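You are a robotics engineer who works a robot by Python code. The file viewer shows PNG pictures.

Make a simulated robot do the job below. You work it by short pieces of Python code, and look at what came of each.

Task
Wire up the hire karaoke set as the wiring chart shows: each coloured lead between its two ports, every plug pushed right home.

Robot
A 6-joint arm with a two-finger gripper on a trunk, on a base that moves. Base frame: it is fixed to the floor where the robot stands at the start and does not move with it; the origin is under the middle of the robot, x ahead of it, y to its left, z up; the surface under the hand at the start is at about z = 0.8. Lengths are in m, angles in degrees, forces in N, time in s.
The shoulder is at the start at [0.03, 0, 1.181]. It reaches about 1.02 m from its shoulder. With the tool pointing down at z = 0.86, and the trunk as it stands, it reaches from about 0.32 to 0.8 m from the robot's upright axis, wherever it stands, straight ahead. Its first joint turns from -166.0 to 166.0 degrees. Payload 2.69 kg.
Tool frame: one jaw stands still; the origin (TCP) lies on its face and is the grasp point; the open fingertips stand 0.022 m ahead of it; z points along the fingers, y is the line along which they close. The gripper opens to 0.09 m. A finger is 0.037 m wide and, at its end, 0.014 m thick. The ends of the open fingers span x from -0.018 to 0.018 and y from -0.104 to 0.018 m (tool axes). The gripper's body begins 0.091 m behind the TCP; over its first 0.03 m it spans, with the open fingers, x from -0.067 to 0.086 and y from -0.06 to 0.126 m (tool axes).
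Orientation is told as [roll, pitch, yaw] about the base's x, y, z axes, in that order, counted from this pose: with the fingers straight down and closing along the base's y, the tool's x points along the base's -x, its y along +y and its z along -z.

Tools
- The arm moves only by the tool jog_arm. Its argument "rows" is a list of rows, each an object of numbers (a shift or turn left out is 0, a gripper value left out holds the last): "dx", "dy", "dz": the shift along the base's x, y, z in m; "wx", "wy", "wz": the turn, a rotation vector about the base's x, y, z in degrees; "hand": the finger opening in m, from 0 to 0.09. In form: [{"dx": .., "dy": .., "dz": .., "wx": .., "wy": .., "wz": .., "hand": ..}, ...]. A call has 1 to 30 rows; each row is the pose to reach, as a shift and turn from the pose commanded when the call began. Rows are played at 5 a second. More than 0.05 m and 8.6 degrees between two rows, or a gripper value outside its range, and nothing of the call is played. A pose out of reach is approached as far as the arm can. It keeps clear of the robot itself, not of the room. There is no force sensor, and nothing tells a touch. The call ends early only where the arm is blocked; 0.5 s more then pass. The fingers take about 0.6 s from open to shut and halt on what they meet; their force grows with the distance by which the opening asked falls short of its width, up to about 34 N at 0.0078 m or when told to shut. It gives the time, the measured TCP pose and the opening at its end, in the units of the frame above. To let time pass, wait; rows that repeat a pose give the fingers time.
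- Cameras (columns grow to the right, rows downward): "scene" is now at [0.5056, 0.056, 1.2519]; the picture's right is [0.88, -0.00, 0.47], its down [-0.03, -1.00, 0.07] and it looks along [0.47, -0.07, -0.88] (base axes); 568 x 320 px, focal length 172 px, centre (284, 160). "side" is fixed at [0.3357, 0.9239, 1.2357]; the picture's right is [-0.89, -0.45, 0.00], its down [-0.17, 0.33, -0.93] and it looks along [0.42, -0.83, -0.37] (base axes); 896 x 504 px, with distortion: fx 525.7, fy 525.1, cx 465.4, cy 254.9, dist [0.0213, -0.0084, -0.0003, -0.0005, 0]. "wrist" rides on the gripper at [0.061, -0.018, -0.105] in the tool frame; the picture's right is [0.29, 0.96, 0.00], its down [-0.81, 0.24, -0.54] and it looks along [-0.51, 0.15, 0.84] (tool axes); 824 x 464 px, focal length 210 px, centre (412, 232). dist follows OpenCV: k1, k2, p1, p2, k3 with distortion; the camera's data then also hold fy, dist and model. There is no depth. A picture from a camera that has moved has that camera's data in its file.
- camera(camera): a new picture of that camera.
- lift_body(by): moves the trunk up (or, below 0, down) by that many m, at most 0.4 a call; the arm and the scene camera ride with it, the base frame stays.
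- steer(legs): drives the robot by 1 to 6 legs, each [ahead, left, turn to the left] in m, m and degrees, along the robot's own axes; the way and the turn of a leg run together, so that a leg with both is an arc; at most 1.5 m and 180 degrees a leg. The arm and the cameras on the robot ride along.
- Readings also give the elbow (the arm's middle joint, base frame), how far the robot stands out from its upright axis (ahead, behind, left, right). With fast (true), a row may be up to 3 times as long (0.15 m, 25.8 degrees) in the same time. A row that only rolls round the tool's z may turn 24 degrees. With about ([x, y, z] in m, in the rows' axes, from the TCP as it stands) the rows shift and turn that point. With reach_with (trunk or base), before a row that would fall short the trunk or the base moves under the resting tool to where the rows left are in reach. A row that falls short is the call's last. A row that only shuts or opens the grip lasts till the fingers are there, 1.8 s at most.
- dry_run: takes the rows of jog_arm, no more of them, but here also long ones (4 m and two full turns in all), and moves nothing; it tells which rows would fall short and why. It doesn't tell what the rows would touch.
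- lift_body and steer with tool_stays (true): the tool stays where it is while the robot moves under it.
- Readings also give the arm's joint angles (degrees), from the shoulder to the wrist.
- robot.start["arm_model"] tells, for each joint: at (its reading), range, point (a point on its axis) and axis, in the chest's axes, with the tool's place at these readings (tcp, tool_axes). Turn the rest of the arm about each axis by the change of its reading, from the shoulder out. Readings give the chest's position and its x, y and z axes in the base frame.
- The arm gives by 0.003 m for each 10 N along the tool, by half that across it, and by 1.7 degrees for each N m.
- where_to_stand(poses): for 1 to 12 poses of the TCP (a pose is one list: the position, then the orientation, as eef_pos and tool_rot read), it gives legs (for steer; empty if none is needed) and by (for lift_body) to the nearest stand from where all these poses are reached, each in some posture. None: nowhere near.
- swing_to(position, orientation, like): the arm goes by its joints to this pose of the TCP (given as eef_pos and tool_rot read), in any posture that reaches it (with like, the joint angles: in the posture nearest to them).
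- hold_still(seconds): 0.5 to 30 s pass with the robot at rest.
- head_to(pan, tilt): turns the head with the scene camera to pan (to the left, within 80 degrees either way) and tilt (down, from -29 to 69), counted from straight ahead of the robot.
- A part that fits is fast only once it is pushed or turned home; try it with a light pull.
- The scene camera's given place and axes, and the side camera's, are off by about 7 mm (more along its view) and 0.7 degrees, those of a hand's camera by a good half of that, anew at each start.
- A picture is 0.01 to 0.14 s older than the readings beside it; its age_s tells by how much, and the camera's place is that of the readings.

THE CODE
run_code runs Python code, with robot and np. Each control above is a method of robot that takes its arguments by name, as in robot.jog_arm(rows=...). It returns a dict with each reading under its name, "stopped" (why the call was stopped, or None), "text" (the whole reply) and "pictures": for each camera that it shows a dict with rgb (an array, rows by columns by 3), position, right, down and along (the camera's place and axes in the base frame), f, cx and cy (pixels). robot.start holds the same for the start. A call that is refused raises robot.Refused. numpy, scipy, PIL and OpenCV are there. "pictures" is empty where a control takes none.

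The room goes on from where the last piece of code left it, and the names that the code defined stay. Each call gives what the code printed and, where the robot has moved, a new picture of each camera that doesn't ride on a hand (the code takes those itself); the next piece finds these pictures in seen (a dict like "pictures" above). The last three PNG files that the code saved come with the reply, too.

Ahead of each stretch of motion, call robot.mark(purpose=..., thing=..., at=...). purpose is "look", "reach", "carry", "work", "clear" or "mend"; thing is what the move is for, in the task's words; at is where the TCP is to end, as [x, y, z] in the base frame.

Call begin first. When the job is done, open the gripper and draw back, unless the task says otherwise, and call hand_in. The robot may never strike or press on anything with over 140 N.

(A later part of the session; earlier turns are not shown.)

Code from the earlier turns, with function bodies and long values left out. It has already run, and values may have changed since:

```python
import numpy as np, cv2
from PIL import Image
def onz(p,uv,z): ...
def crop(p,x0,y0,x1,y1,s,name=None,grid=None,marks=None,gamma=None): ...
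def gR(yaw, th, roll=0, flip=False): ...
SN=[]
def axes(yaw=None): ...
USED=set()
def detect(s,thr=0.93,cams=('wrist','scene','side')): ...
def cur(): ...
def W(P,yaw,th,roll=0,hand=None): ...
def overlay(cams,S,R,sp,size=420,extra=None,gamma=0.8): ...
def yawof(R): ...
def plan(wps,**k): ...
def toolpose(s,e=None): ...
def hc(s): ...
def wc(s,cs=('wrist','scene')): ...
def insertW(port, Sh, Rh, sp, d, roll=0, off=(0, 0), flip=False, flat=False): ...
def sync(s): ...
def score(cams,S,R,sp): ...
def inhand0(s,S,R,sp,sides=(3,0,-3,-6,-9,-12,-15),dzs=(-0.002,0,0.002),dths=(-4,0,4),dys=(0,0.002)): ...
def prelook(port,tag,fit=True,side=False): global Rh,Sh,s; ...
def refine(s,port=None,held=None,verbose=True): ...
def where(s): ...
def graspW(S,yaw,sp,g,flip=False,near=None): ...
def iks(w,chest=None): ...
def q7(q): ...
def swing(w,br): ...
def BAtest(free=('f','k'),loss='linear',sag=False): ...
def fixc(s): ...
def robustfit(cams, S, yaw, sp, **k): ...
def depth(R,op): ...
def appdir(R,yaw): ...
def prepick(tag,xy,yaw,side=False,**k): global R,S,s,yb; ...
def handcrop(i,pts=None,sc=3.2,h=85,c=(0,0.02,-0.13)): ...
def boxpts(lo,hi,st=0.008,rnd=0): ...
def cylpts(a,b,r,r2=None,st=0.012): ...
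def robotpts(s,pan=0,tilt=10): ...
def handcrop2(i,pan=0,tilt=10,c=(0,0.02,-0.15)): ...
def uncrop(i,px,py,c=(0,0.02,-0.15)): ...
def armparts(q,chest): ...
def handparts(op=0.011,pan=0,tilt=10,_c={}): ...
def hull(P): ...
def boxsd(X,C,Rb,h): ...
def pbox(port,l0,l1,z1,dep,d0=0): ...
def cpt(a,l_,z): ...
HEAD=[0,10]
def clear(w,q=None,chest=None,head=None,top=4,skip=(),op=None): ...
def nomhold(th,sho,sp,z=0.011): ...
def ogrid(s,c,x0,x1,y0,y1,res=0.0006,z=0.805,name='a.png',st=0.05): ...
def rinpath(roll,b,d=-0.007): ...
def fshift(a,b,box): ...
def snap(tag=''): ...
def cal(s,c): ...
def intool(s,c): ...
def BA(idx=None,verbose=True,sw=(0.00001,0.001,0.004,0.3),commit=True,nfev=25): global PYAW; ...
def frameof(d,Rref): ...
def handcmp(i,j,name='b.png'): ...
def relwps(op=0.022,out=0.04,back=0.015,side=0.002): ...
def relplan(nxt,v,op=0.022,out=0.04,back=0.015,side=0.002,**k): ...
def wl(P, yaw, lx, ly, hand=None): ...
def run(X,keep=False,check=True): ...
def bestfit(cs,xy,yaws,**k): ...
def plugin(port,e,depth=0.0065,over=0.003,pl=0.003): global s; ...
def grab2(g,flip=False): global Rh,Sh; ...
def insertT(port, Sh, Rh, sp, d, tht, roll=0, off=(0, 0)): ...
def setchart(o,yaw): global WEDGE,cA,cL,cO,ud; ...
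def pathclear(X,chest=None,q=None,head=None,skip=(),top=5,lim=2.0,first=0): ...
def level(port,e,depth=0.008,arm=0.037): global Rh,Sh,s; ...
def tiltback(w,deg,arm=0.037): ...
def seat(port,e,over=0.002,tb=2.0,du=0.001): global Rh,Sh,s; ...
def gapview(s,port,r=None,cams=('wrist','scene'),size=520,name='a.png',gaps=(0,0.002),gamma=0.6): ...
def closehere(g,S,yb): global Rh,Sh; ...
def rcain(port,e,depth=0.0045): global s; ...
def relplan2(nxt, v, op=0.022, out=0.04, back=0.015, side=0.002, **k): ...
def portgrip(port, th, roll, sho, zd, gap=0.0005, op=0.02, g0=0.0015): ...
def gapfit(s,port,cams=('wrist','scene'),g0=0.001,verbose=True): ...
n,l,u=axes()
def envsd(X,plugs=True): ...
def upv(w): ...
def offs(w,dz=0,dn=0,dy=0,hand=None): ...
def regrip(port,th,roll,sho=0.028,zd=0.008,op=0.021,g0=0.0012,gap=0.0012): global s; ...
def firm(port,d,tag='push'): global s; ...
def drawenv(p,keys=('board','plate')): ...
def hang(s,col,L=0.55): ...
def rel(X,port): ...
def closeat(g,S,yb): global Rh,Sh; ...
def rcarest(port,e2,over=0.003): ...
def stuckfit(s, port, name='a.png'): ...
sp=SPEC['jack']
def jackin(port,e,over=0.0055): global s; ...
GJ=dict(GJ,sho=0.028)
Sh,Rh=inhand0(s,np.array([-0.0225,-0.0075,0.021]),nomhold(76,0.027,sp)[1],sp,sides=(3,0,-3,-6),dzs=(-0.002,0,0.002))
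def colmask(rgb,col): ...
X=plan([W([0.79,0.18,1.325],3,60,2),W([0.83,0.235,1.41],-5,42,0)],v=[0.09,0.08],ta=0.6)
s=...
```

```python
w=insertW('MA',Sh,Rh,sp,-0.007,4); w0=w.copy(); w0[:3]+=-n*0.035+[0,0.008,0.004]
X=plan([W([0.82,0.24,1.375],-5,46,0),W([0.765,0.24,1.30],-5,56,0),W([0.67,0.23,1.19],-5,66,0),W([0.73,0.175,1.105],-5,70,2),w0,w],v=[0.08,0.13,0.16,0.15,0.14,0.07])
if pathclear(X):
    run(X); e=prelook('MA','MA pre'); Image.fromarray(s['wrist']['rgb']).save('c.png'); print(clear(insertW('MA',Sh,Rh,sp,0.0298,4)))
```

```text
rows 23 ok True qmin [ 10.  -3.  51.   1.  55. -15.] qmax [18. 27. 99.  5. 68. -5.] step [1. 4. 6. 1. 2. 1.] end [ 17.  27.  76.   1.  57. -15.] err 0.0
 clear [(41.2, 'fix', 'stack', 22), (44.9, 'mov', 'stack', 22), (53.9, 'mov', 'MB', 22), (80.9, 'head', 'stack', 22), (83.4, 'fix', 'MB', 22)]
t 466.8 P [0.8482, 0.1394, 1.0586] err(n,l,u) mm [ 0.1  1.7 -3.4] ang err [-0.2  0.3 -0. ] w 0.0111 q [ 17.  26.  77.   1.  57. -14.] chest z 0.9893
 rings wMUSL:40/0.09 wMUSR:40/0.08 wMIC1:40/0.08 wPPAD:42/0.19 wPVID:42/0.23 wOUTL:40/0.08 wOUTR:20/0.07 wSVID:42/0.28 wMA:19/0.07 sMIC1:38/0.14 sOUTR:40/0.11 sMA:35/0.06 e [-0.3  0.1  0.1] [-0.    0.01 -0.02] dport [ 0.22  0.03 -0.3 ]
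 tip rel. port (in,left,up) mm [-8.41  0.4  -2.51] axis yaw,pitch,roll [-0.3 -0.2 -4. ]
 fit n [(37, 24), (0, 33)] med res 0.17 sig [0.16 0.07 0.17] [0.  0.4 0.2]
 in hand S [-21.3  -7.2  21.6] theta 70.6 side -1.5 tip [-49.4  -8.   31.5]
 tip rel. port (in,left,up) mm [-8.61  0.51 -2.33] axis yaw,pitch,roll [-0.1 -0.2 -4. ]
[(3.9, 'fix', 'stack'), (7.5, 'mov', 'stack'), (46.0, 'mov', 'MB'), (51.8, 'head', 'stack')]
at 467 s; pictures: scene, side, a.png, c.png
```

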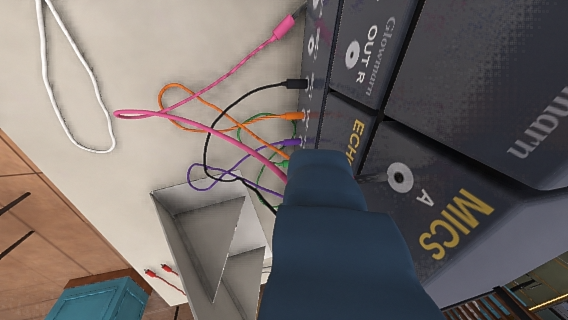

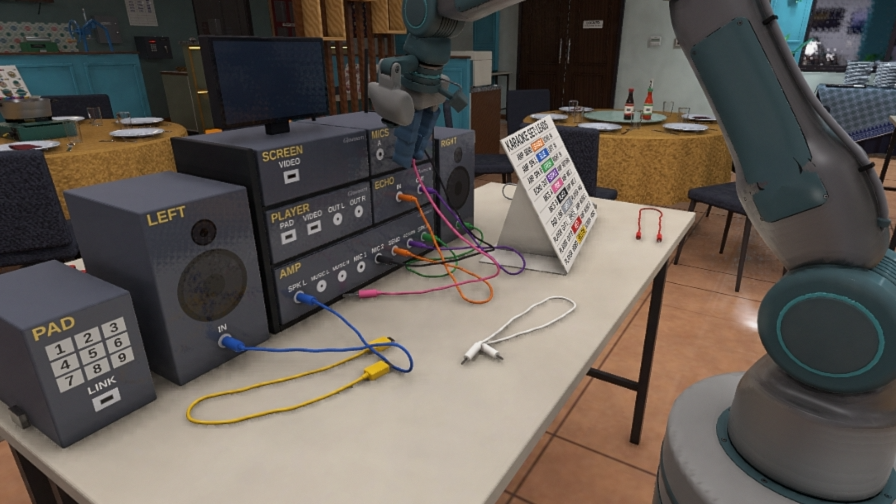

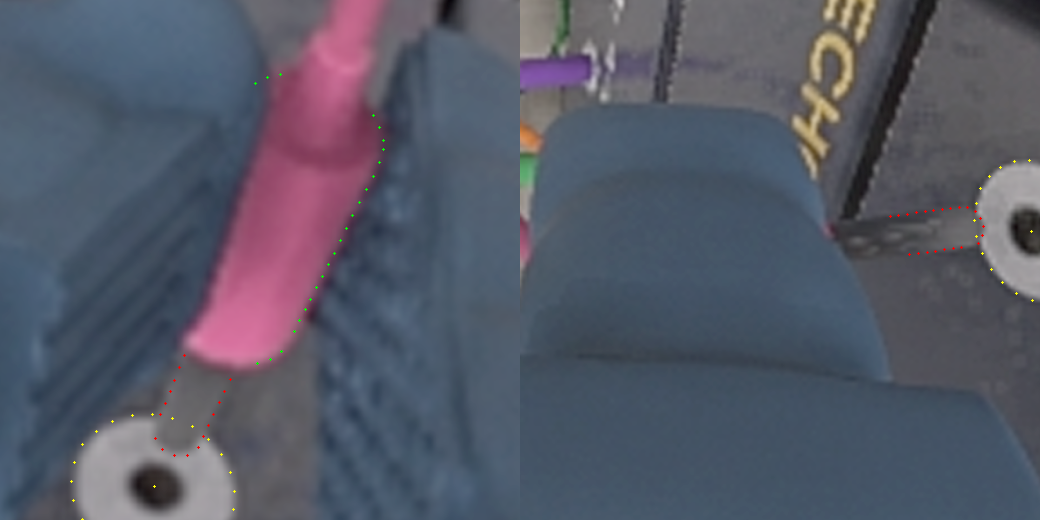

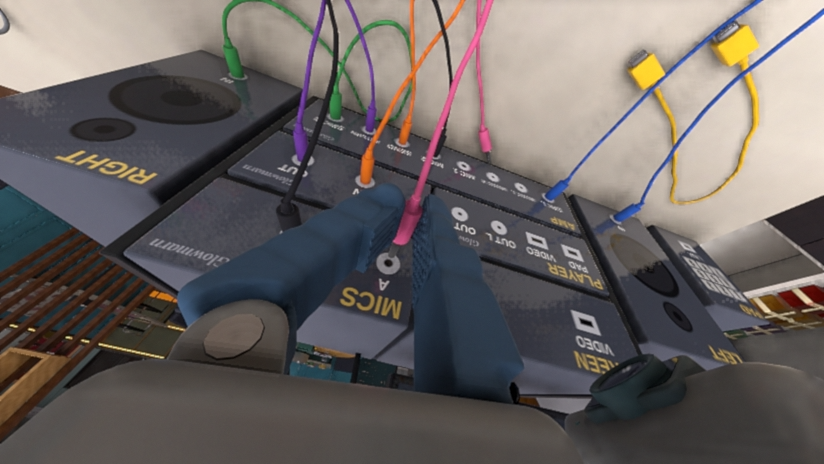

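```python
for p_ in('MIC2','SEND','EIN','MB'): gapfit(s,p_)
lag=jackin('MA',e,over=0.006)
if lag is not False and lag>0.004:
    gapfit(s,'MA'); mv,lag=firm('MA',-lag-0.002,'pull')
```

```text
gap MIC2 {'wrist': 0.28, 'scene': 0.59}
 gap SEND {'wrist': 0.24, 'scene': 0.57}
 gap EIN {'wrist': 0.13, 'scene': 1.0}
 gap MB {'wrist': -0.87, 'scene': 1.0}
t 468.5 P [0.8625, 0.1367, 1.0622] err(n,l,u) mm [-0.6 -0.8  1.3] ang err [ 0.1 -0.1 -0. ] w 0.0111 q [ 17.  29.  73.   1.  59. -14.] chest z 0.9893
 tip rel. port (in,left,up) mm [6.83 0.27 0.23] axis yaw,pitch,roll [ 0.1 -0.2 -3.9]
 in hand S [-21.2  -7.   21.5] theta 70.8 side -1.0 tip [-49.4  -7.5  31.3]
 slip mm 0.1
t 469.9 P [0.8839, 0.1339, 1.0622] err(n,l,u) mm [-7.  -1.6  1.3] ang err [ 0.2  0.5 -0.2] w 0.0111 q [ 17.  33.  65.   1.  62. -14.] chest z 0.9896
 tip rel. port (in,left,up) mm [29.12  0.28  0.39] axis yaw,pitch,roll [ 0.1 -0.8 -3.8]
 pressing by mm 6.5 w 0.0111 [(4.8, 'fix', 'stack'), (8.3, 'mov', 'stack')]
 gap MA {'wrist': -0.47, 'scene': 1.0}
t 470.9 P [0.8837, 0.1339, 1.0618] err(n,l,u) mm [ 1.3 -1.6  0.9] ang err [ 0.2 -0.1 -0. ] w 0.0111 q [ 17.  32.  67.   1.  61. -14.] chest z 0.99
 gap MA {'wrist': -0.01, 'scene': 0.5}
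 moved mm -0.15 lag -1.9
at 471 s; pictures: scene, side, c.png, b.png, a.png
```

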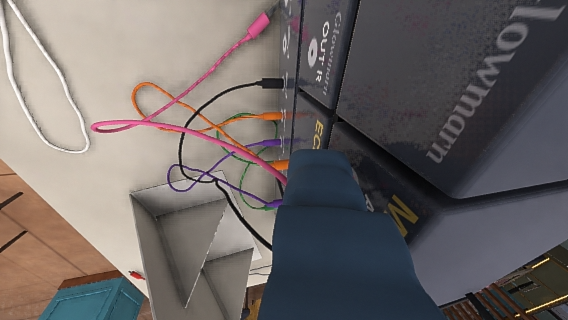

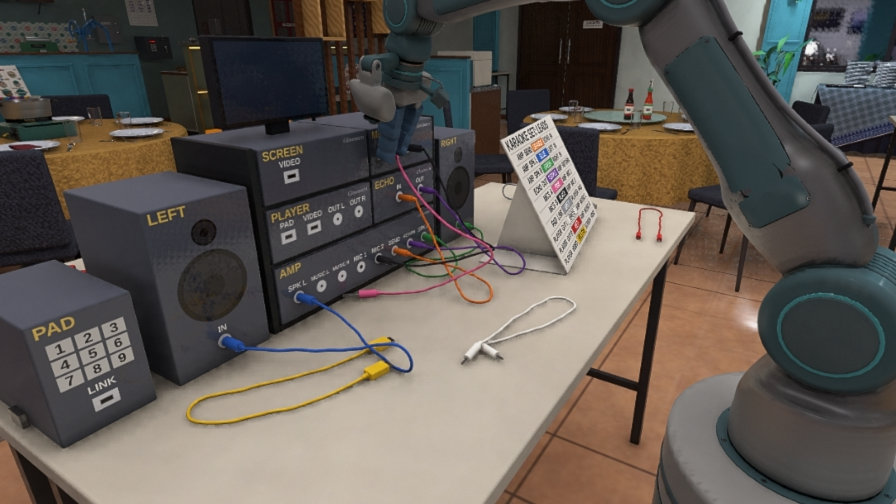

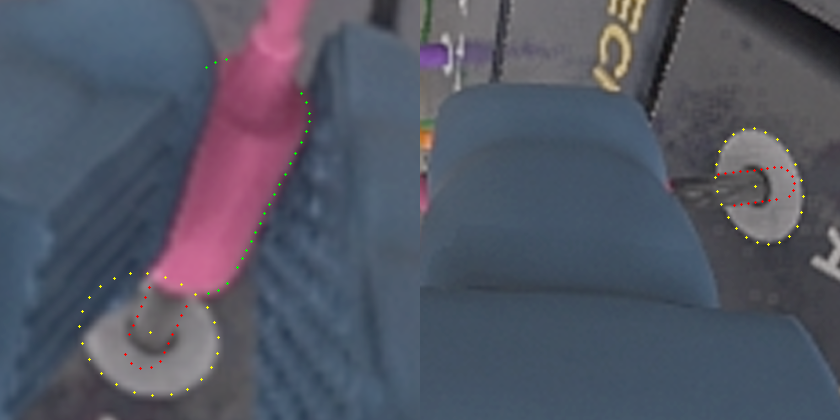

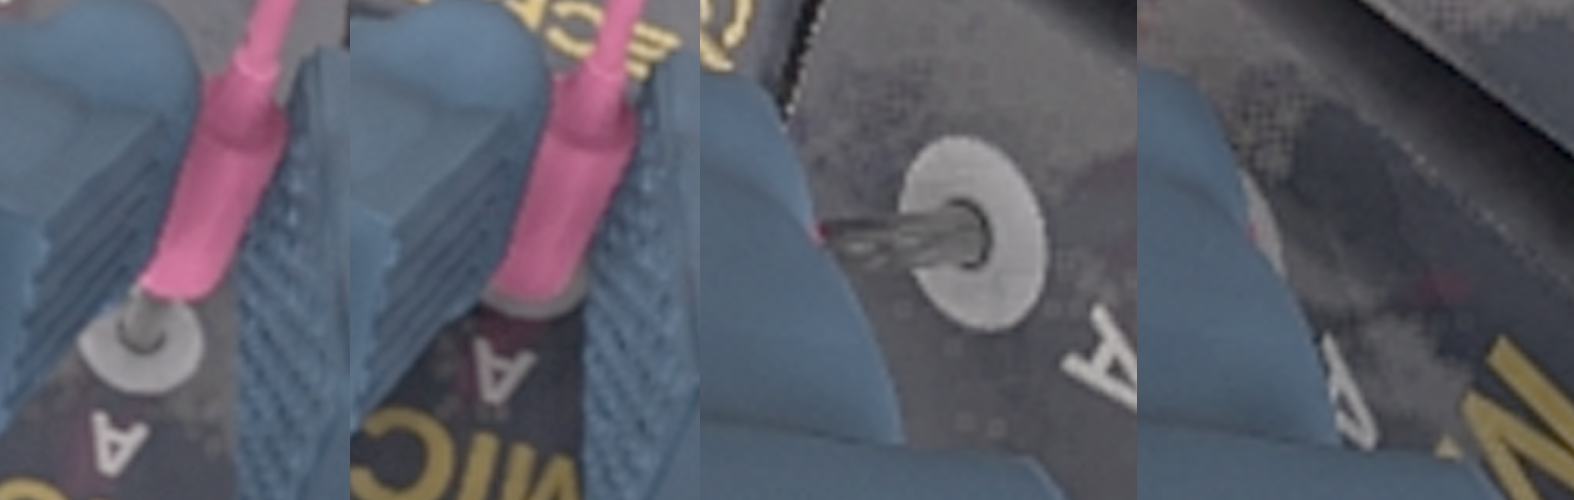

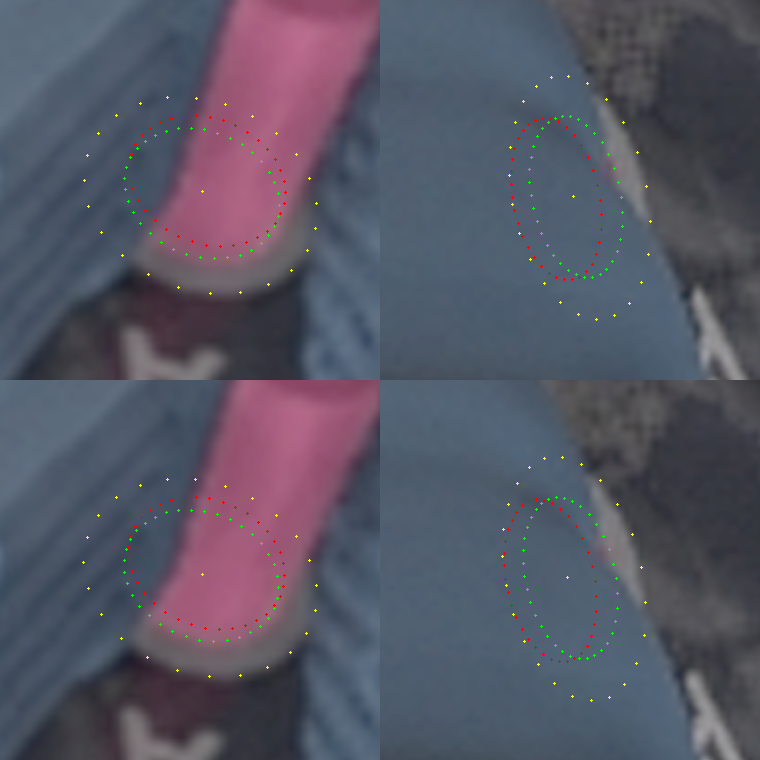

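```python
USED.add('MA'); cs=wc(s)+[cal(s,'side')]
g=onz(cal(s,'side'),np.array([360,293.]),0.8073); print(g)
S,R=bestfit(cs,g[:2],(25,35,45),ds=(0,0.004,-0.004)); yb=yawof(R); Image.fromarray(overlay(cs,S,R,sp,400)).save('a.png')
ogrid(s,'wrist',0.62,0.96,0.05,0.42,res=0.0005,name='b.png')
for th in (76,72,68,64):
    for roll in (-16,-12):
        for dyw in (0,-8):
            A,G,R_=graspW(S,yb+dyw,sp,dict(GJ,th=th,roll=roll),near=0); qs=[z for z in iks(G) if z[4]>0]; print(th,roll,dyw,clear(G,qs[0],skip=('table',),top=3),qs[0].round(0))
```

```text
[0.9033 0.2237 0.8073]
 plug [0.9031 0.2273 0.8099] yaw 31.0 pitch 4.6 [14.3, 14.1, 12.2, 11.5, 10.1]
76 -16 0 [(-9.2, 'body', 'stack'), (-4.4, 'j5', 'MA'), (-3.8, 'mov', 'MIC2')] [ 17.  52.  69.  24.  63. -58.]
76 -16 -8 [(-4.9, 'j5', 'MA'), (1.0, 'mov', 'MIC2'), (2.5, 'body', 'stack')] [ 17.  50.  73.  25.  59. -52.]
76 -12 0 [(-5.2, 'body', 'stack'), (-5.2, 'j5', 'MA'), (0.2, 'mov', 'MIC2')] [ 16.  50.  72.  22.  58. -58.]
76 -12 -8 [(-0.8, 'j5', 'MA'), (4.1, 'mov', 'MIC2'), (5.7, 'body', 'stack')] [ 16.  49.  76.  22.  54. -51.]
72 -16 0 [(-4.3, 'mov', 'MIC2'), (-3.5, 'body', 'stack'), (-2.3, 'j5', 'MA')] [ 18.  51.  72.  28.  60. -62.]
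72 -16 -8 [(-0.4, 'mov', 'MIC2'), (0.3, 'j5', 'MA'), (8.4, 'body', 'stack')] [ 18.  49.  77.  29.  55. -56.]
72 -12 0 [(-0.3, 'j5', 'MA'), (-0.2, 'mov', 'MIC2'), (0.4, 'body', 'stack')] [ 17.  49.  75.  26.  55. -62.]
72 -12 -8 [(3.4, 'j5', 'MA'), (4.2, 'mov', 'MIC2'), (9.8, 'mov', 'stack')] [ 17.  47.  79.  27.  50. -55.]
68 -16 0 [(-4.2, 'mov', 'MIC2'), (-1.6, 'j5', 'MA'), (2.0, 'body', 'stack')] [ 19.  50.  75.  33.  57. -66.]
68 -16 -8 [(-1.6, 'mov', 'MIC2'), (-1.1, 'j5', 'MA'), (9.4, 'mov', 'stack')] [ 19.  48.  80.  35.  51. -61.]
68 -12 0 [(-1.2, 'j5', 'MA'), (-0.9, 'mov', 'MIC2'), (4.3, 'mov', 'stack')] [ 18.  48.  79.  31.  52. -66.]
68 -12 -8 [(2.4, 'mov', 'MIC2'), (8.9, 'j5', 'MA'), (9.4, 'mov', 'stack')] [ 17.  46.  83.  33.  46. -60.]
64 -16 0 [(-3.7, 'mov', 'MIC2'), (3.9, 'mov', 'stack'), (5.4, 'j5', 'MA')] [ 20.  49.  78.  38.  54. -71.]
64 -16 -8 [(-2.1, 'mov', 'MIC2'), (2.2, 'j5', 'MA'), (9.0, 'mov', 'stack')] [ 19.  46.  83.  40.  48. -66.]
64 -12 0 [(-1.7, 'j5', 'MA'), (-1.4, 'mov', 'MIC2'), (4.0, 'mov', 'stack')] [ 19.  47.  81.  37.  49. -72.]
64 -12 -8 [(0.7, 'mov', 'MIC2'), (8.9, 'mov', 'stack'), (13.3, 'j5', 'MA')] [ 18.  45.  86.  39.  43. -66.]
at 471 s; pictures: a.png, b.png
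```

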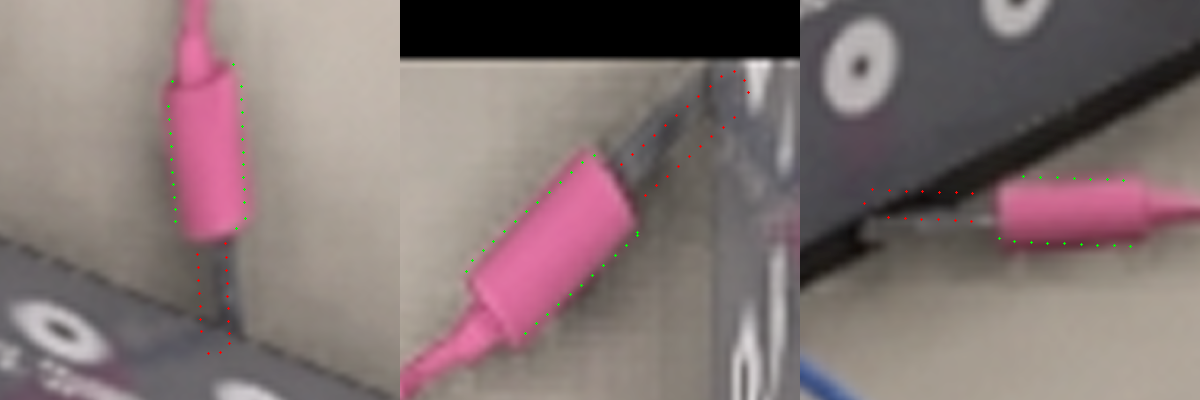

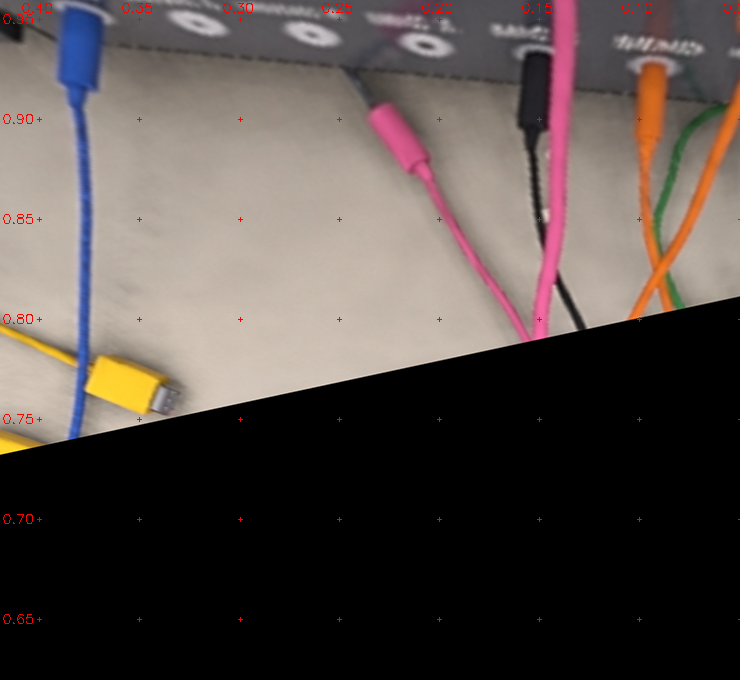

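```python
S,R=bestfit(cs,(0.902,0.227),(33,36,39),ds=(0,0.002,-0.002),zs=0.0003,ps=0.5); yb=yawof(R); Image.fromarray(overlay(cs,S,R,sp,400)).save('a.png')
tip=S+R[:,0]*sp['Lp']; print('tip',tip, rel(tip,'MUSR'))
def plugsd(w,S,R,sp):
    # clearance of the open fingers from a lying plug (body and boot)
    R_=gR(*w[3:6]); H=handparts(w[6],*HEAD); out=[]
    for k in('fix','mov'):
        X=(w[:3]+H[k]@R_.T-S)@R; rad=np.hypot(X[:,1],X[:,2]); h=-X[:,0]
        d1=np.hypot(np.maximum(np.maximum(h-sp['L'],-h),0),np.maximum(rad-sp['r'],0))+np.minimum(np.maximum(np.maximum(h-sp['L'],-h),rad-sp['r']),0); t=np.clip(h,0,0.07); d2=np.sqrt((h-t)**2+rad**2)-np.where(t<0.042,0.004,0.0022)
        out.append(round(float(np.minimum(d1,d2).min())*1000,1))
    return out
res=[]
for th in (76,72):
  for roll in (-14,-10,-6):
    for hy in (15,20,25,30):
      for sho in (0.03,0.04,0.05):
        for lat in (0,0.002,0.004,0.006,0.008):
            c_=S-R[:,0]*sho; A,G,R_=graspW(c_+axes(hy)[0]*0.028+axes(hy)[1]*lat,hy,sp,dict(GJ,th=th,roll=roll,op=0.021),near=0); pd=plugsd(A,S,R,sp)
            if min(pd)<0.8: continue
            qs=[z for z in iks(A) if z[4]>0]; c=clear(A,qs[0],skip=('table',),top=3); res.append((c[0][0],th,roll,hy,sho,lat,pd,c))
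res.sort(key=lambda z:-z[0])
for sho in (0.03,0.04,0.05):
    for r_ in [z for z in res if z[4]==sho][:4]: print(r_)
```

```text
plug [0.9024 0.2288 0.8077] yaw 35.8 pitch 0.0 [11.2, 11.2, 11.2, 11.2, 11.2]
tip [0.9266 0.2462 0.8077] [  3.5   0.3 -40.5]
(9.3, 72, -6, 20, 0.03, 0.004, [1.1, 1.9], [(9.3, 'mov', 'MIC2'), (12.1, 'mov', 'stack'), (20.1, 'body', 'stack')])
(9.1, 76, -6, 25, 0.03, 0.004, [2.6, 1.6], [(9.1, 'mov', 'MIC2'), (9.6, 'j5', 'MA'), (9.8, 'body', 'stack')])
(8.9, 72, -6, 25, 0.03, 0.004, [2.9, 1.9], [(8.9, 'mov', 'MIC2'), (10.3, 'mov', 'stack'), (15.5, 'body', 'stack')])
(7.5, 72, -6, 30, 0.03, 0.004, [4.6, 1.9], [(7.5, 'mov', 'MIC2'), (8.8, 'mov', 'stack'), (11.0, 'body', 'stack')])
(7.6, 76, -6, 30, 0.04, 0.008, [8.5, 1.4], [(7.6, 'mov', 'MIC2'), (12.2, 'j5', 'MA'), (15.6, 'body', 'stack')])
(7.6, 72, -6, 25, 0.04, 0.008, [6.6, 0.8], [(7.6, 'mov', 'MIC2'), (19.9, 'mov', 'stack'), (25.0, 'body', 'stack')])
(7.1, 76, -6, 20, 0.04, 0.006, [2.4, 1.3], [(7.1, 'mov', 'MIC2'), (19.1, 'j5', 'MA'), (20.8, 'mov', 'stack')])
(6.5, 76, -6, 25, 0.04, 0.006, [4.5, 2.3], [(6.5, 'mov', 'MIC2'), (14.9, 'j5', 'MA'), (18.4, 'body', 'stack')])
(4.6, 72, -6, 25, 0.05, 0.008, [6.6, 0.8], [(4.6, 'mov', 'MIC2'), (27.4, 'mov', 'stack'), (31.6, 'j5', 'MA')])
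(3.6, 76, -6, 20, 0.05, 0.006, [2.4, 1.3], [(3.6, 'mov', 'MIC2'), (24.1, 'j5', 'MA'), (28.3, 'mov', 'stack')])
(3.3, 72, -6, 20, 0.05, 0.006, [2.8, 1.6], [(3.3, 'mov', 'MIC2'), (28.0, 'mov', 'stack'), (35.5, 'j5', 'MA')])
(3.1, 76, -6, 30, 0.05, 0.008, [8.5, 1.5], [(3.1, 'mov', 'MIC2'), (16.8, 'j5', 'MA'), (23.1, 'body', 'stack')])
at 471 s; pictures: a.png
```

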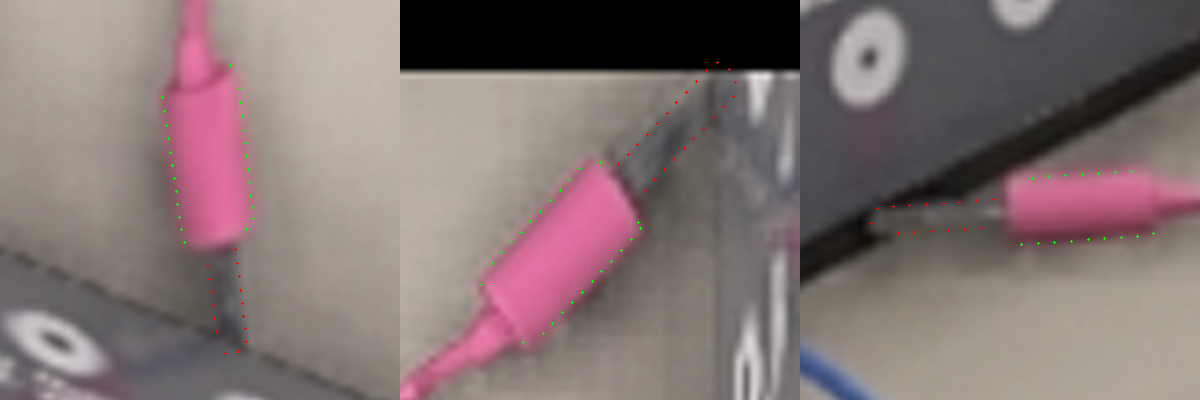

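```python
def straddle(S,R,th=73,roll=-6,hy=25,sho=0.03,lat=0.004):
    c_=S-R[:,0]*sho; return graspW(c_+axes(hy)[0]*0.028+axes(hy)[1]*lat,hy,sp,dict(GJ,th=th,roll=roll,op=0.021),near=0)
A,G,R_=straddle(S,R); pre=A.copy(); pre[:3]+=[-0.008,0.002,0.032]
for hy in (8,12,16):
    S2=tip-axes(hy)[0]*sp['Lp']; A2,G2,_=graspW(S2,hy,sp,dict(GJ,th=75),near=0); print(hy,clear(G2,iks(G2)[0],skip=('table',),top=3))
X=relplan2([W([0.845,0.20,1.07],0,72,6,0.021),W([0.845,0.235,0.97],10,72,2),W([0.86,0.225,0.89],22,73,-4),pre],v=[0.16,0.2,0.16,0.08],op=0.022,out=0.026,back=0.012)
if pathclear(X,first=4,top=7):
    robot.mark(purpose='reach',thing='pink lead, second plug',at=[float(v) for v in G[:3]])
    run(X); prepick('pink2 pre',S[:2],yb,side=True,zs=0.0005,ps=1); Image.fromarray(s['wrist']['rgb']).save('b.png'); where(s)
```

```text
8 [(21.9, 'j5', 'MA'), (22.8, 'mov', 'MIC2'), (23.2, 'teal', 'stack')]
12 [(13.0, 'j5', 'MA'), (17.8, 'mov', 'MIC2'), (19.5, 'teal', 'stack')]
16 [(3.8, 'j5', 'MA'), (12.9, 'mov', 'MIC2'), (15.7, 'teal', 'stack')]
rows 16 ok True qmin [ 11.  25.  66.  -1.  45. -53.] qmax [ 17.  42.  88.  21.  62. -13.] step [2. 4. 5. 5. 4. 8.] end [ 15.  42.  83.  21.  48. -53.] err 0.0
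 clear [(12.4, 'fix', 'MA', 4), (13.5, 'mov', 'MA', 4), (15.8, 'fix', 'stack', 4), (18.3, 'mov', 'stack', 4), (21.1, 'mov', 'MIC2', 15), (22.2, 'body', 'stack', 15), (25.7, 'teal', 'stack', 15)]
t 474.5 P [0.8659, 0.2201, 0.8607] err(n,l,u) mm [ 0.7 -2.9  2.2] ang err [ 0.2 -0.2  0.1] w 0.0207 q [ 15.  41.  83.  21.  48. -53.] chest z 0.99
 plug [0.9028 0.229  0.8078] yaw 36.0 pitch 0.2 scores [2.9, 2.9, 2.9, 2.9, 2.9]
 tool [0.8661 0.2214 0.8608] cmd None par [25.2 72.9 -5.9] w 0.0207
at 475 s; pictures: scene, side, a.png, b.png
```

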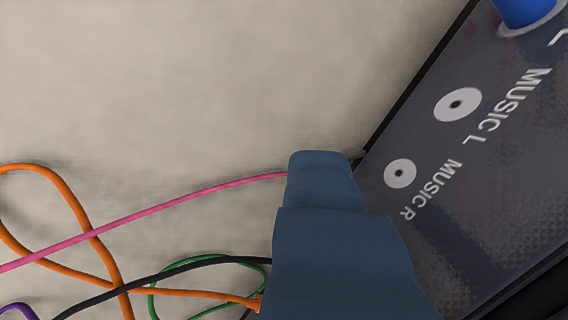

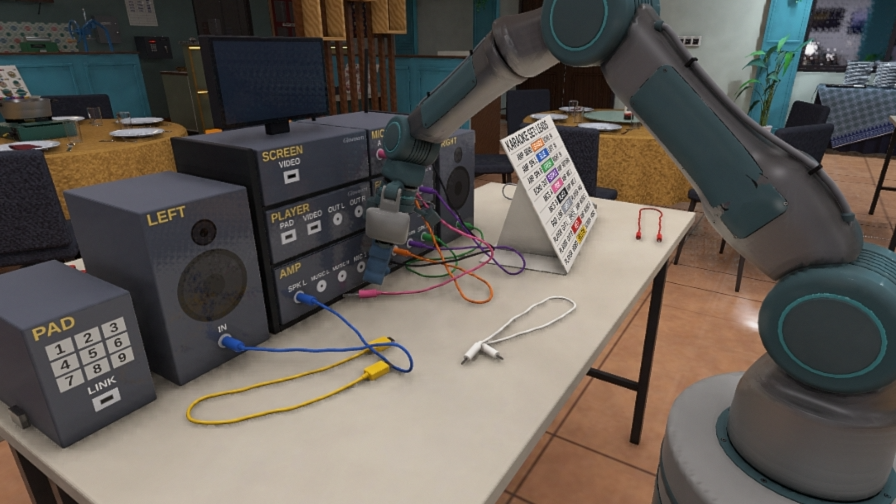

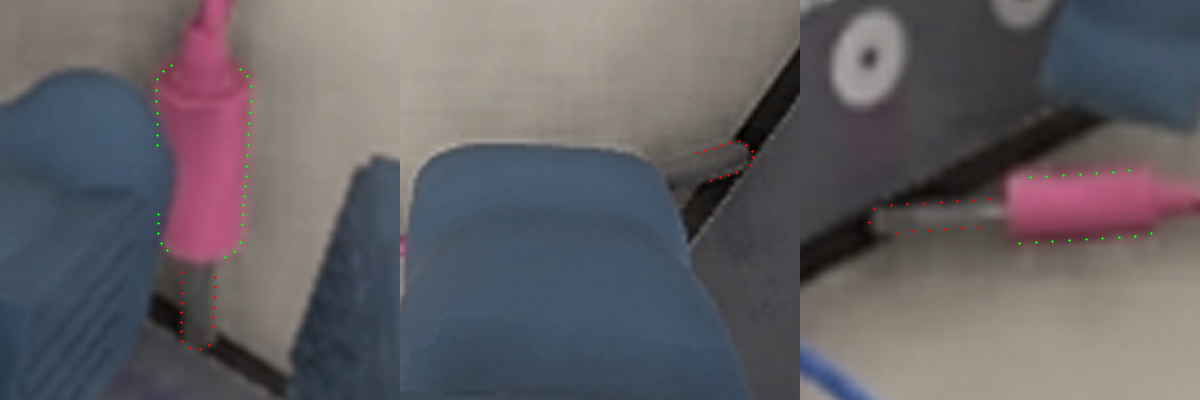

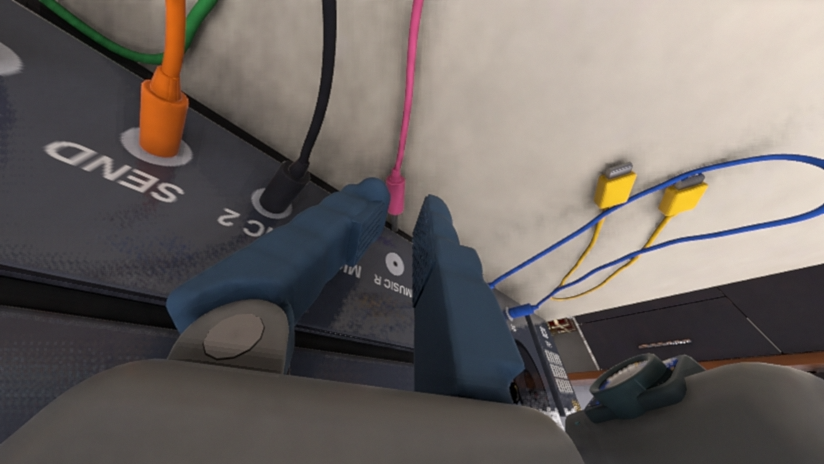

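```python
sync(s); tip=S+R[:,0]*sp['Lp']; A,G,R_=straddle(S,R); A[2]+=0.0006; A0=A.copy(); A0[:3]+=appdir(R_,25)*0.016
def sw(hy,roll,th=75):
    S2=tip-axes(hy)[0]*sp['Lp']; a,g,_=graspW(S2,hy,sp,dict(GJ,th=th,roll=roll,gap=0.005),near=0); a[2]+=0.0004; return a
X=plan([A0,A,sw(22,-11,74),sw(11,-16)],v=[0.07,0.04,0.04,0.04],w=20,ta=0.3)
if pathclear(X,skip=('table',),top=6):
    run(X,keep=True); s=snap('pink2 swung'); refine(s,verbose=False); where(s); cs=wc(s)
    S,R=bestfit(cs,(tip-axes(12)[0]*sp['Lp'])[:2],(8,13,18),ds=(0,0.002,-0.002),zs=0.001,ps=1); yb=yawof(R); P_,R_=toolpose(s); print('in tool',(R_.T@(S-P_)*1000).round(1),(R_.T@(S-R[:,0]*0.031-P_)*1000).round(1))
    Image.fromarray(overlay(cs,S,R,sp,420)).save('a.png')
```

```text
rows 10 ok True qmin [ 15.  41.  81.  21.  46. -53.] qmax [ 15.  46.  83.  28.  49. -42.] step [0. 1. 1. 1. 2. 3.] end [ 15.  46.  82.  28.  49. -42.] err 0.0
 clear [(9.4, 'mov', 'stack', 2), (9.4, 'mov', 'MIC2', 3), (13.0, 'body', 'stack', 2), (13.3, 'j5', 'MA', 5), (16.5, 'teal', 'stack', 2), (24.8, 'body', 'MA', 1)]
t 476.8 P [0.8681, 0.2411, 0.8268] err(n,l,u) mm [-0.5 -1.6 -0.7] ang err [-0.1 -0.  -0.3] w 0.0207 q [ 15.  45.  83.  28.  48. -43.] chest z 0.99
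 tool [0.8671 0.2423 0.8262] cmd [0.8688 0.2426 0.8275] par [ 10.9  74.9 -16.2] w 0.0207
 plug [0.8972 0.2392 0.8082] yaw 11.3 pitch 0.8 [5.7, 5.2, 5.1, 5.0, 4.9]
in tool [-24.1 -13.3  21.9] [  5.9 -13.7  14.2]
at 477 s; pictures: scene, side, a.png
```

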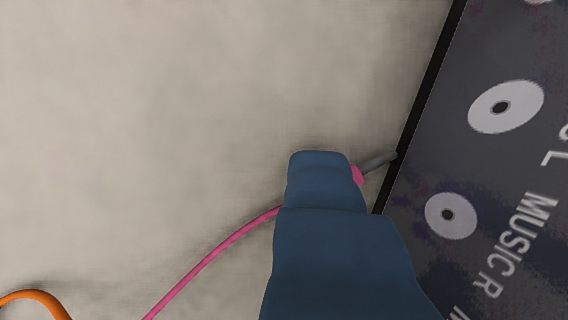

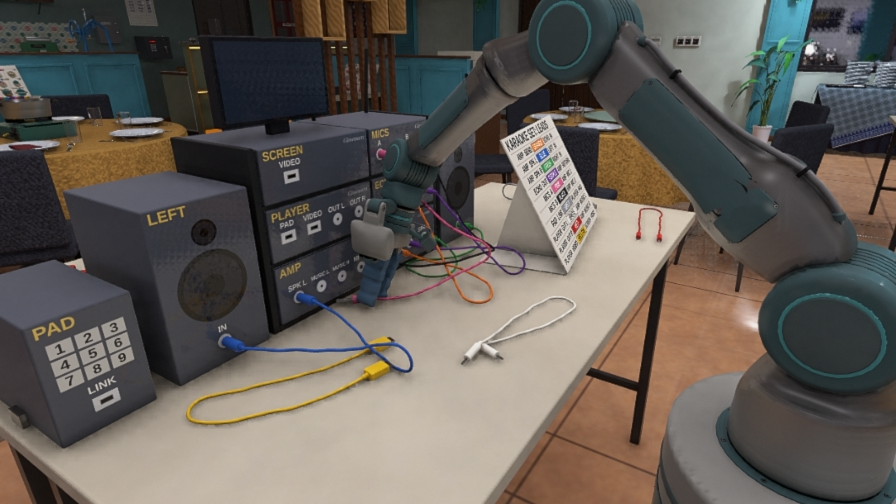

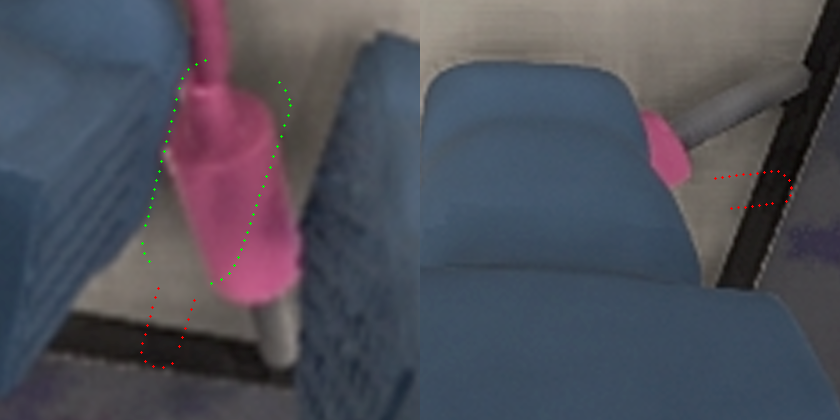

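```python
S,R=bestfit(cs,(0.903,0.250),(30,35,40),ds=(0,0.003,-0.003),zs=0.001,ps=1); yb=yawof(R); P_,R_=toolpose(s); print('in tool',(R_.T@(S-P_)*1000).round(1),(R_.T@(S-R[:,0]*0.031-P_)*1000).round(1))
Image.fromarray(overlay(cs,S,R,sp,420)).save('a.png'); tip=S+R[:,0]*sp['Lp']; print(rel(tip,'MUSR'))
for hy in (11,16,20,24,28):
    for th in (75,72):
        c_=S-R[:,0]*0.016; A2,G2,_=graspW(c_+axes(hy)[0]*0.016,hy,sp,dict(GJ,th=th),near=0); print(hy,th,clear(G2,iks(G2)[0],skip=('table',),top=3))
```

```text
plug [0.8986 0.2478 0.8107] yaw 28.5 pitch 1.4 [8.0, 7.6, 7.5, 3.2, 3.1]
in tool [-27.   -4.8  22.6] [  1.  -14.1  13.1]
[  0.2  15.9 -36.7]
11 75 [(15.0, 'j5', 'MA'), (18.1, 'teal', 'stack'), (21.5, 'mov', 'MIC2')]
11 72 [(21.6, 'mov', 'MIC2'), (21.9, 'mov', 'stack'), (23.2, 'teal', 'stack')]
16 75 [(7.6, 'j5', 'MA'), (14.7, 'teal', 'stack'), (19.2, 'body', 'stack')]
16 72 [(14.9, 'j5', 'MA'), (18.5, 'mov', 'MIC2'), (19.3, 'mov', 'stack')]
20 75 [(2.5, 'j5', 'MA'), (12.1, 'teal', 'stack'), (13.8, 'body', 'stack')]
20 72 [(7.8, 'j5', 'MA'), (16.8, 'teal', 'stack'), (17.1, 'mov', 'stack')]
24 75 [(0.2, 'j5', 'MA'), (8.4, 'body', 'stack'), (9.6, 'teal', 'stack')]
24 72 [(1.4, 'j5', 'MA'), (12.8, 'body', 'stack'), (14.2, 'teal', 'stack')]
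28 75 [(0.3, 'j5', 'MA'), (3.0, 'body', 'stack'), (7.3, 'teal', 'stack')]
28 72 [(0.3, 'j5', 'MA'), (7.4, 'body', 'stack'), (11.6, 'teal', 'stack')]
at 477 s; pictures: a.png
```

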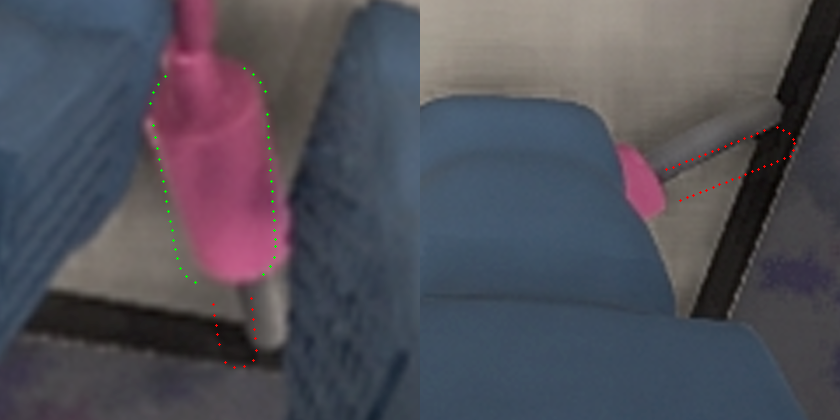

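```python
sync(s); c=cur()[0]; hy=16; S2=np.array([0.882,0.2425,0.8075])+axes(hy)[0]*0.0155
A2,G2,R_=graspW(S2,hy,sp,dict(GJ,th=74,sho=0.028),near=0); print(c.round(4),G2.round(4))
rows=[]
for f,h in ((0.4,0.021),(0.7,0.0178),(0.9,0.0145),(1,0.0112),(1,0.004),(1,0.004)):
    q=c*(1-f)+G2*f; q[6]=h; rows.append(q)
X=np.array(rows)
if pathclear(X,skip=('table',)):
    r=run(X,keep=True); s=snap('pink2 closed'); refine(s,verbose=False); where(s)
    Sn,Rn=nomhold(74,0.028,sp,z=0.015); print(Sn); best=[]
    for dx in (-0.004,0,0.004):
        a,b=inhand0(s,Sn+Rn[:,0]*dx,Rn,sp,sides=(6,3,0,-3),dzs=(-0.002,0,0.002)); best.append((score(hc(s),a,b,sp),a,b))
    best.sort(key=lambda z:-z[0]); Sh,Rh=best[0][1:]; Image.fromarray(overlay(hc(s),Sh,Rh,sp,420)).save('a.png')
```

```text
[  0.8671   0.2423   0.8262  10.8509  74.884  -16.1508   0.021 ] [  0.8691   0.2421   0.8246  16.      74.     -16.       0.021 ]
rows 6 ok True qmin [ 15.  45.  81.  28.  48. -48.] qmax [ 15.  46.  83.  29.  50. -43.] step [0. 1. 1. 0. 1. 2.] end [ 15.  46.  81.  29.  50. -48.] err 0.0
 clear [(12.8, 'j5', 'MA', 3), (19.2, 'teal', 'stack', 3), (22.3, 'mov', 'MIC2', 0), (23.6, 'body', 'stack', 3), (24.9, 'mov', 'stack', 1)]
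t 478.6 P [0.8664, 0.2442, 0.8249] err(n,l,u) mm [-2.9  1.8  0.3] ang err [ 1.   0.3 -0.3] w 0.0104 q [ 16.  46.  82.  29.  51. -49.] chest z 0.9892
 tool [0.8664 0.2442 0.8253] cmd [0.8691 0.2421 0.8246] par [ 17.1  74.1 -16.3] w 0.0104
[-0.0228 -0.0073  0.0221]
 scores [8.0, 7.9, 7.8]
 fit n [(21, 11), (0, 26)] med res 0.08 sig [0.67 0.08 0.28] [0.  0.7 0.3]
 in hand S [-22.9  -5.6  22.7] theta 67.7 side 2.6 tip [-50.4  -4.2  34. ]
 scores [7.8, 7.4, 4.6]
 fit n [(21, 13), (0, 36)] med res 0.10 sig [0.56 0.08 0.22] [0.  0.6 0.2]
 in hand S [-25.6  -5.4  23.8] theta 68.0 side 2.8 tip [-53.2  -3.9  34.9]
 scores [7.7, 7.6, 3.8]
 fit n [(28, 16), (0, 44)] med res 0.11 sig [0.4  0.07 0.16] [0.  0.4 0.2]
 in hand S [-30.   -5.2  25.6] theta 67.9 side 2.7 tip [-57.6  -3.8  36.8]
at 479 s; pictures: scene, side, a.png
```

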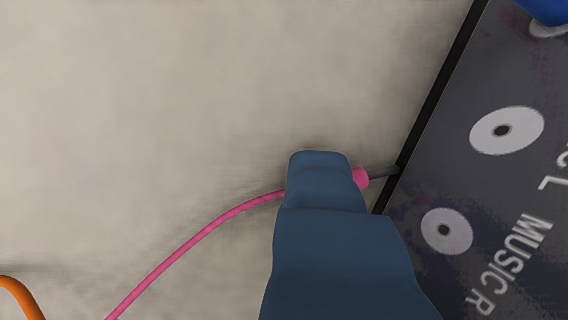

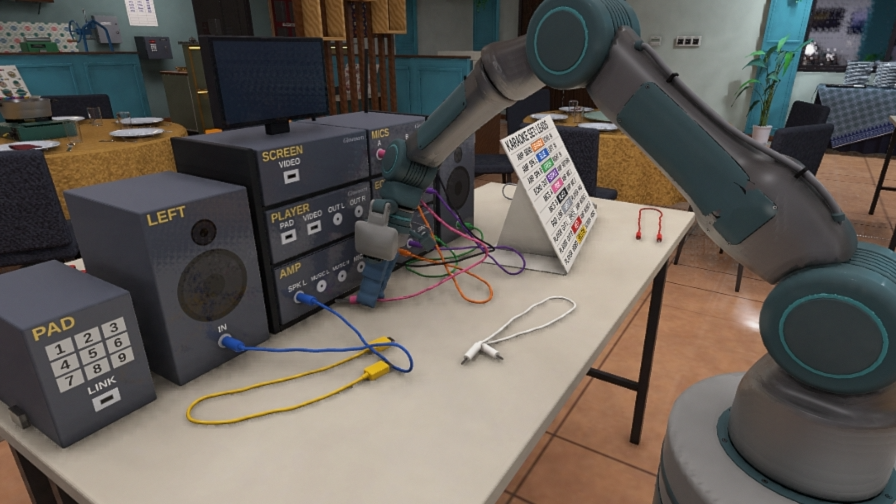

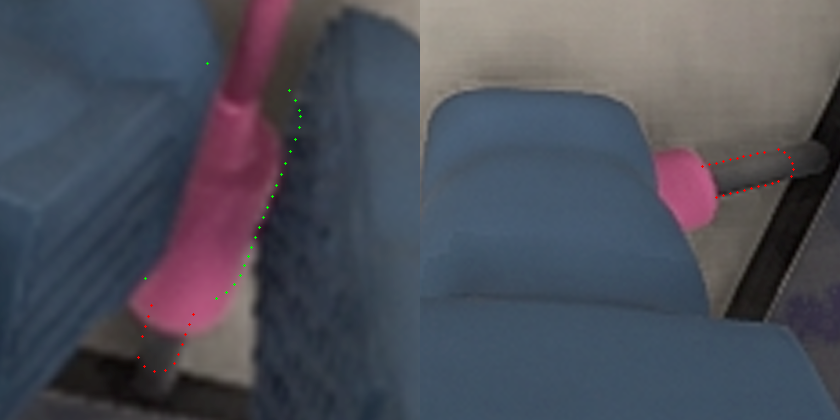

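```python
robot.mark(purpose='carry',thing='pink plug to AMP MIC 1',at=[0.845,0.21,0.86])
sync(s); c=cur()[0]; w1=c.copy(); w1[:3]+=[-0.012,-0.001,0.004]
X=plan([w1,W([0.83,0.225,0.86],2,70,2)],v=[0.05,0.08],w=30)
if pathclear(X,skip=('table',)):
    run(X); s=snap('pink2 lifted'); detect(s,0.94); refine(s,verbose=False); where(s); best=[]
    for dx in (0,0.003,0.006):
        a,b=inhand0(s,np.array([-0.030,-0.0065,0.0245])+Rh[:,0]*dx,Rh,sp,sides=(3,0,-3,-6),dzs=(-0.002,0,0.002)); best.append((score(hc(s),a,b,sp),a,b))
    best.sort(key=lambda z:-z[0]); print([z[0] for z in best]); Sh,Rh=best[0][1:]; Image.fromarray(overlay(hc(s),Sh,Rh,sp,420)).save('a.png')
```

```text
rows 8 ok True qmin [ 11.  33.  81.   6.  27. -49.] qmax [ 16.  46. 100.  29.  51. -18.] step [1. 3. 4. 7. 6. 9.] end [ 11.  33. 100.   6.  27. -18.] err 0.0
 clear [(14.1, 'j5', 'MA', 0), (22.6, 'teal', 'stack', 0), (26.3, 'body', 'stack', 0), (26.7, 'mov', 'MIC2', 0), (31.1, 'mov', 'stack', 0)]
t 480.5 P [0.8336, 0.2226, 0.8601] err(n,l,u) mm [ 3.8 -2.   0.1] ang err [-1.1 -0.6  0.2] w 0.0094 q [ 11.  32. 100.   5.  26. -17.] chest z 0.9887
 tool [0.8336 0.2234 0.8599] cmd None par [ 0.9 69.3  2.1] w 0.0094
 scores [5.7, 2.0, 1.5]
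 fit n [(32, 14), (4, 12)] med res 0.20 sig [0.22 0.09 0.2 ] [0.  0.6 0.2]
 in hand S [-31.1  -7.   25.7] theta 73.2 side -2.1 tip [-59.6  -8.1  34.3]
 scores [6.9, 6.0, 1.9]
 fit n [(31, 14), (4, 13)] med res 0.19 sig [0.19 0.08 0.18] [0.  0.5 0.2]
 in hand S [-31.1  -7.1  25.7] theta 72.9 side -2.0 tip [-59.6  -8.1  34.4]
 scores [7.0, 7.0, 7.0]
 fit n [(17, 3), (7, 11)] med res 0.23 sig [0.35 0.12 0.22] [0.  0.6 0.4]
 in hand S [-38.1  -7.8  25.5] theta 66.3 side -0.8 tip [-65.4  -8.2  37.5]
[np.float32(7.1165853), np.float32(6.023795), np.float32(5.952363)]
at 481 s; pictures: scene, side, a.png
```

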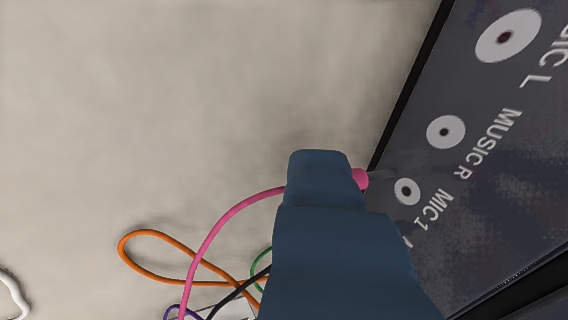

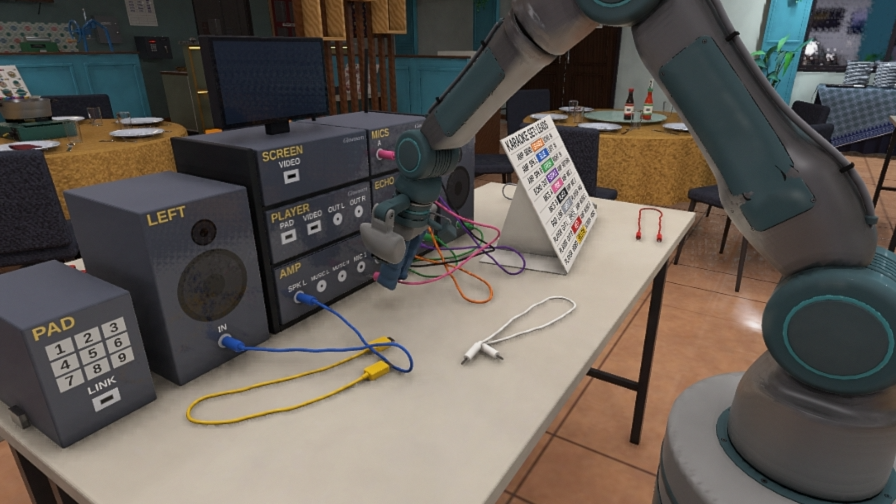

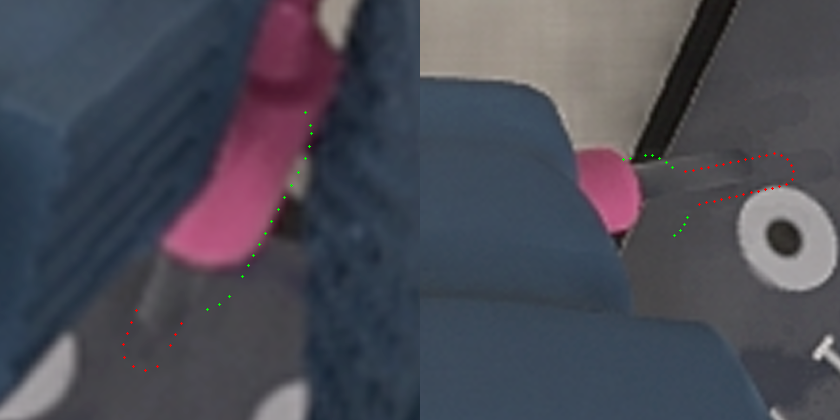

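```python
Sh,Rh=best[1][1:]; Image.fromarray(overlay(hc(s),Sh,Rh,sp,420,gamma=0.6)).save('b.png')
w=insertW('MIC1',Sh,Rh,sp,-0.0055,10); print(w.round(3),clear(insertW('MIC1',Sh,Rh,sp,0.0298,10),iks(insertW('MIC1',Sh,Rh,sp,0.0298,10))[0],op=0.02))
sync(s); X=plan([w],v=0.06,w=20)
if pathclear(X):
    run(X); e=prelook('MIC1','MIC1 pre')
```

```text
[ 0.847  0.212  0.863 -3.353 73.563  9.994    nan] [(9.3, 'mov', 'MIC2'), (14.9, 'fix', 'stack'), (17.2, 'mov', 'stack'), (20.3, 'teal', 'stack')]
rows 5 ok True qmin [  8.  32.  94. -15.  26. -17.] qmax [ 11.  36. 100.   5.  34.   5.] step [1. 1. 2. 7. 3. 8.] end [  8.  36.  94. -15.  34.   5.] err 0.0
 clear [(27.2, 'mov', 'MIC2', 4), (33.7, 'fix', 'table', 0), (44.0, 'mov', 'table', 0), (50.2, 'fix', 'stack', 4), (53.3, 'mov', 'stack', 4)]
t 481.8 P [0.8458, 0.2117, 0.8626] err(n,l,u) mm [-0.9 -0.   0.1] ang err [-0.   0.2  0.3] w 0.0094 q [  8.  35.  95. -16.  34.   6.] chest z 0.9887
 rings wMIC1:20/0.05 sMUSR:40/0.13 sMIC1:34/0.05 e [-0.1 -0.2 -0. ] [ 0.    0.   -0.01] dport [-0.09 -0.02  0.18]
 tip rel. port (in,left,up) mm [-6.33 -0.51 -0.37] axis yaw,pitch,roll [ -0.1  -0.1 -10.3]
 fit n [(30, 21), (5, 13)] med res 0.21 sig [0.14 0.08 0.18] [0.  0.5 0.3]
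 in hand S [-30.9  -6.8  25.8] theta 72.5 side -1.7 tip [-59.3  -7.7  34.7]
 tip rel. port (in,left,up) mm [-6.52 -0.26 -0.85] axis yaw,pitch,roll [  0.1  -0.8 -10.3]
at 482 s; pictures: scene, side, b.png, a.png
```

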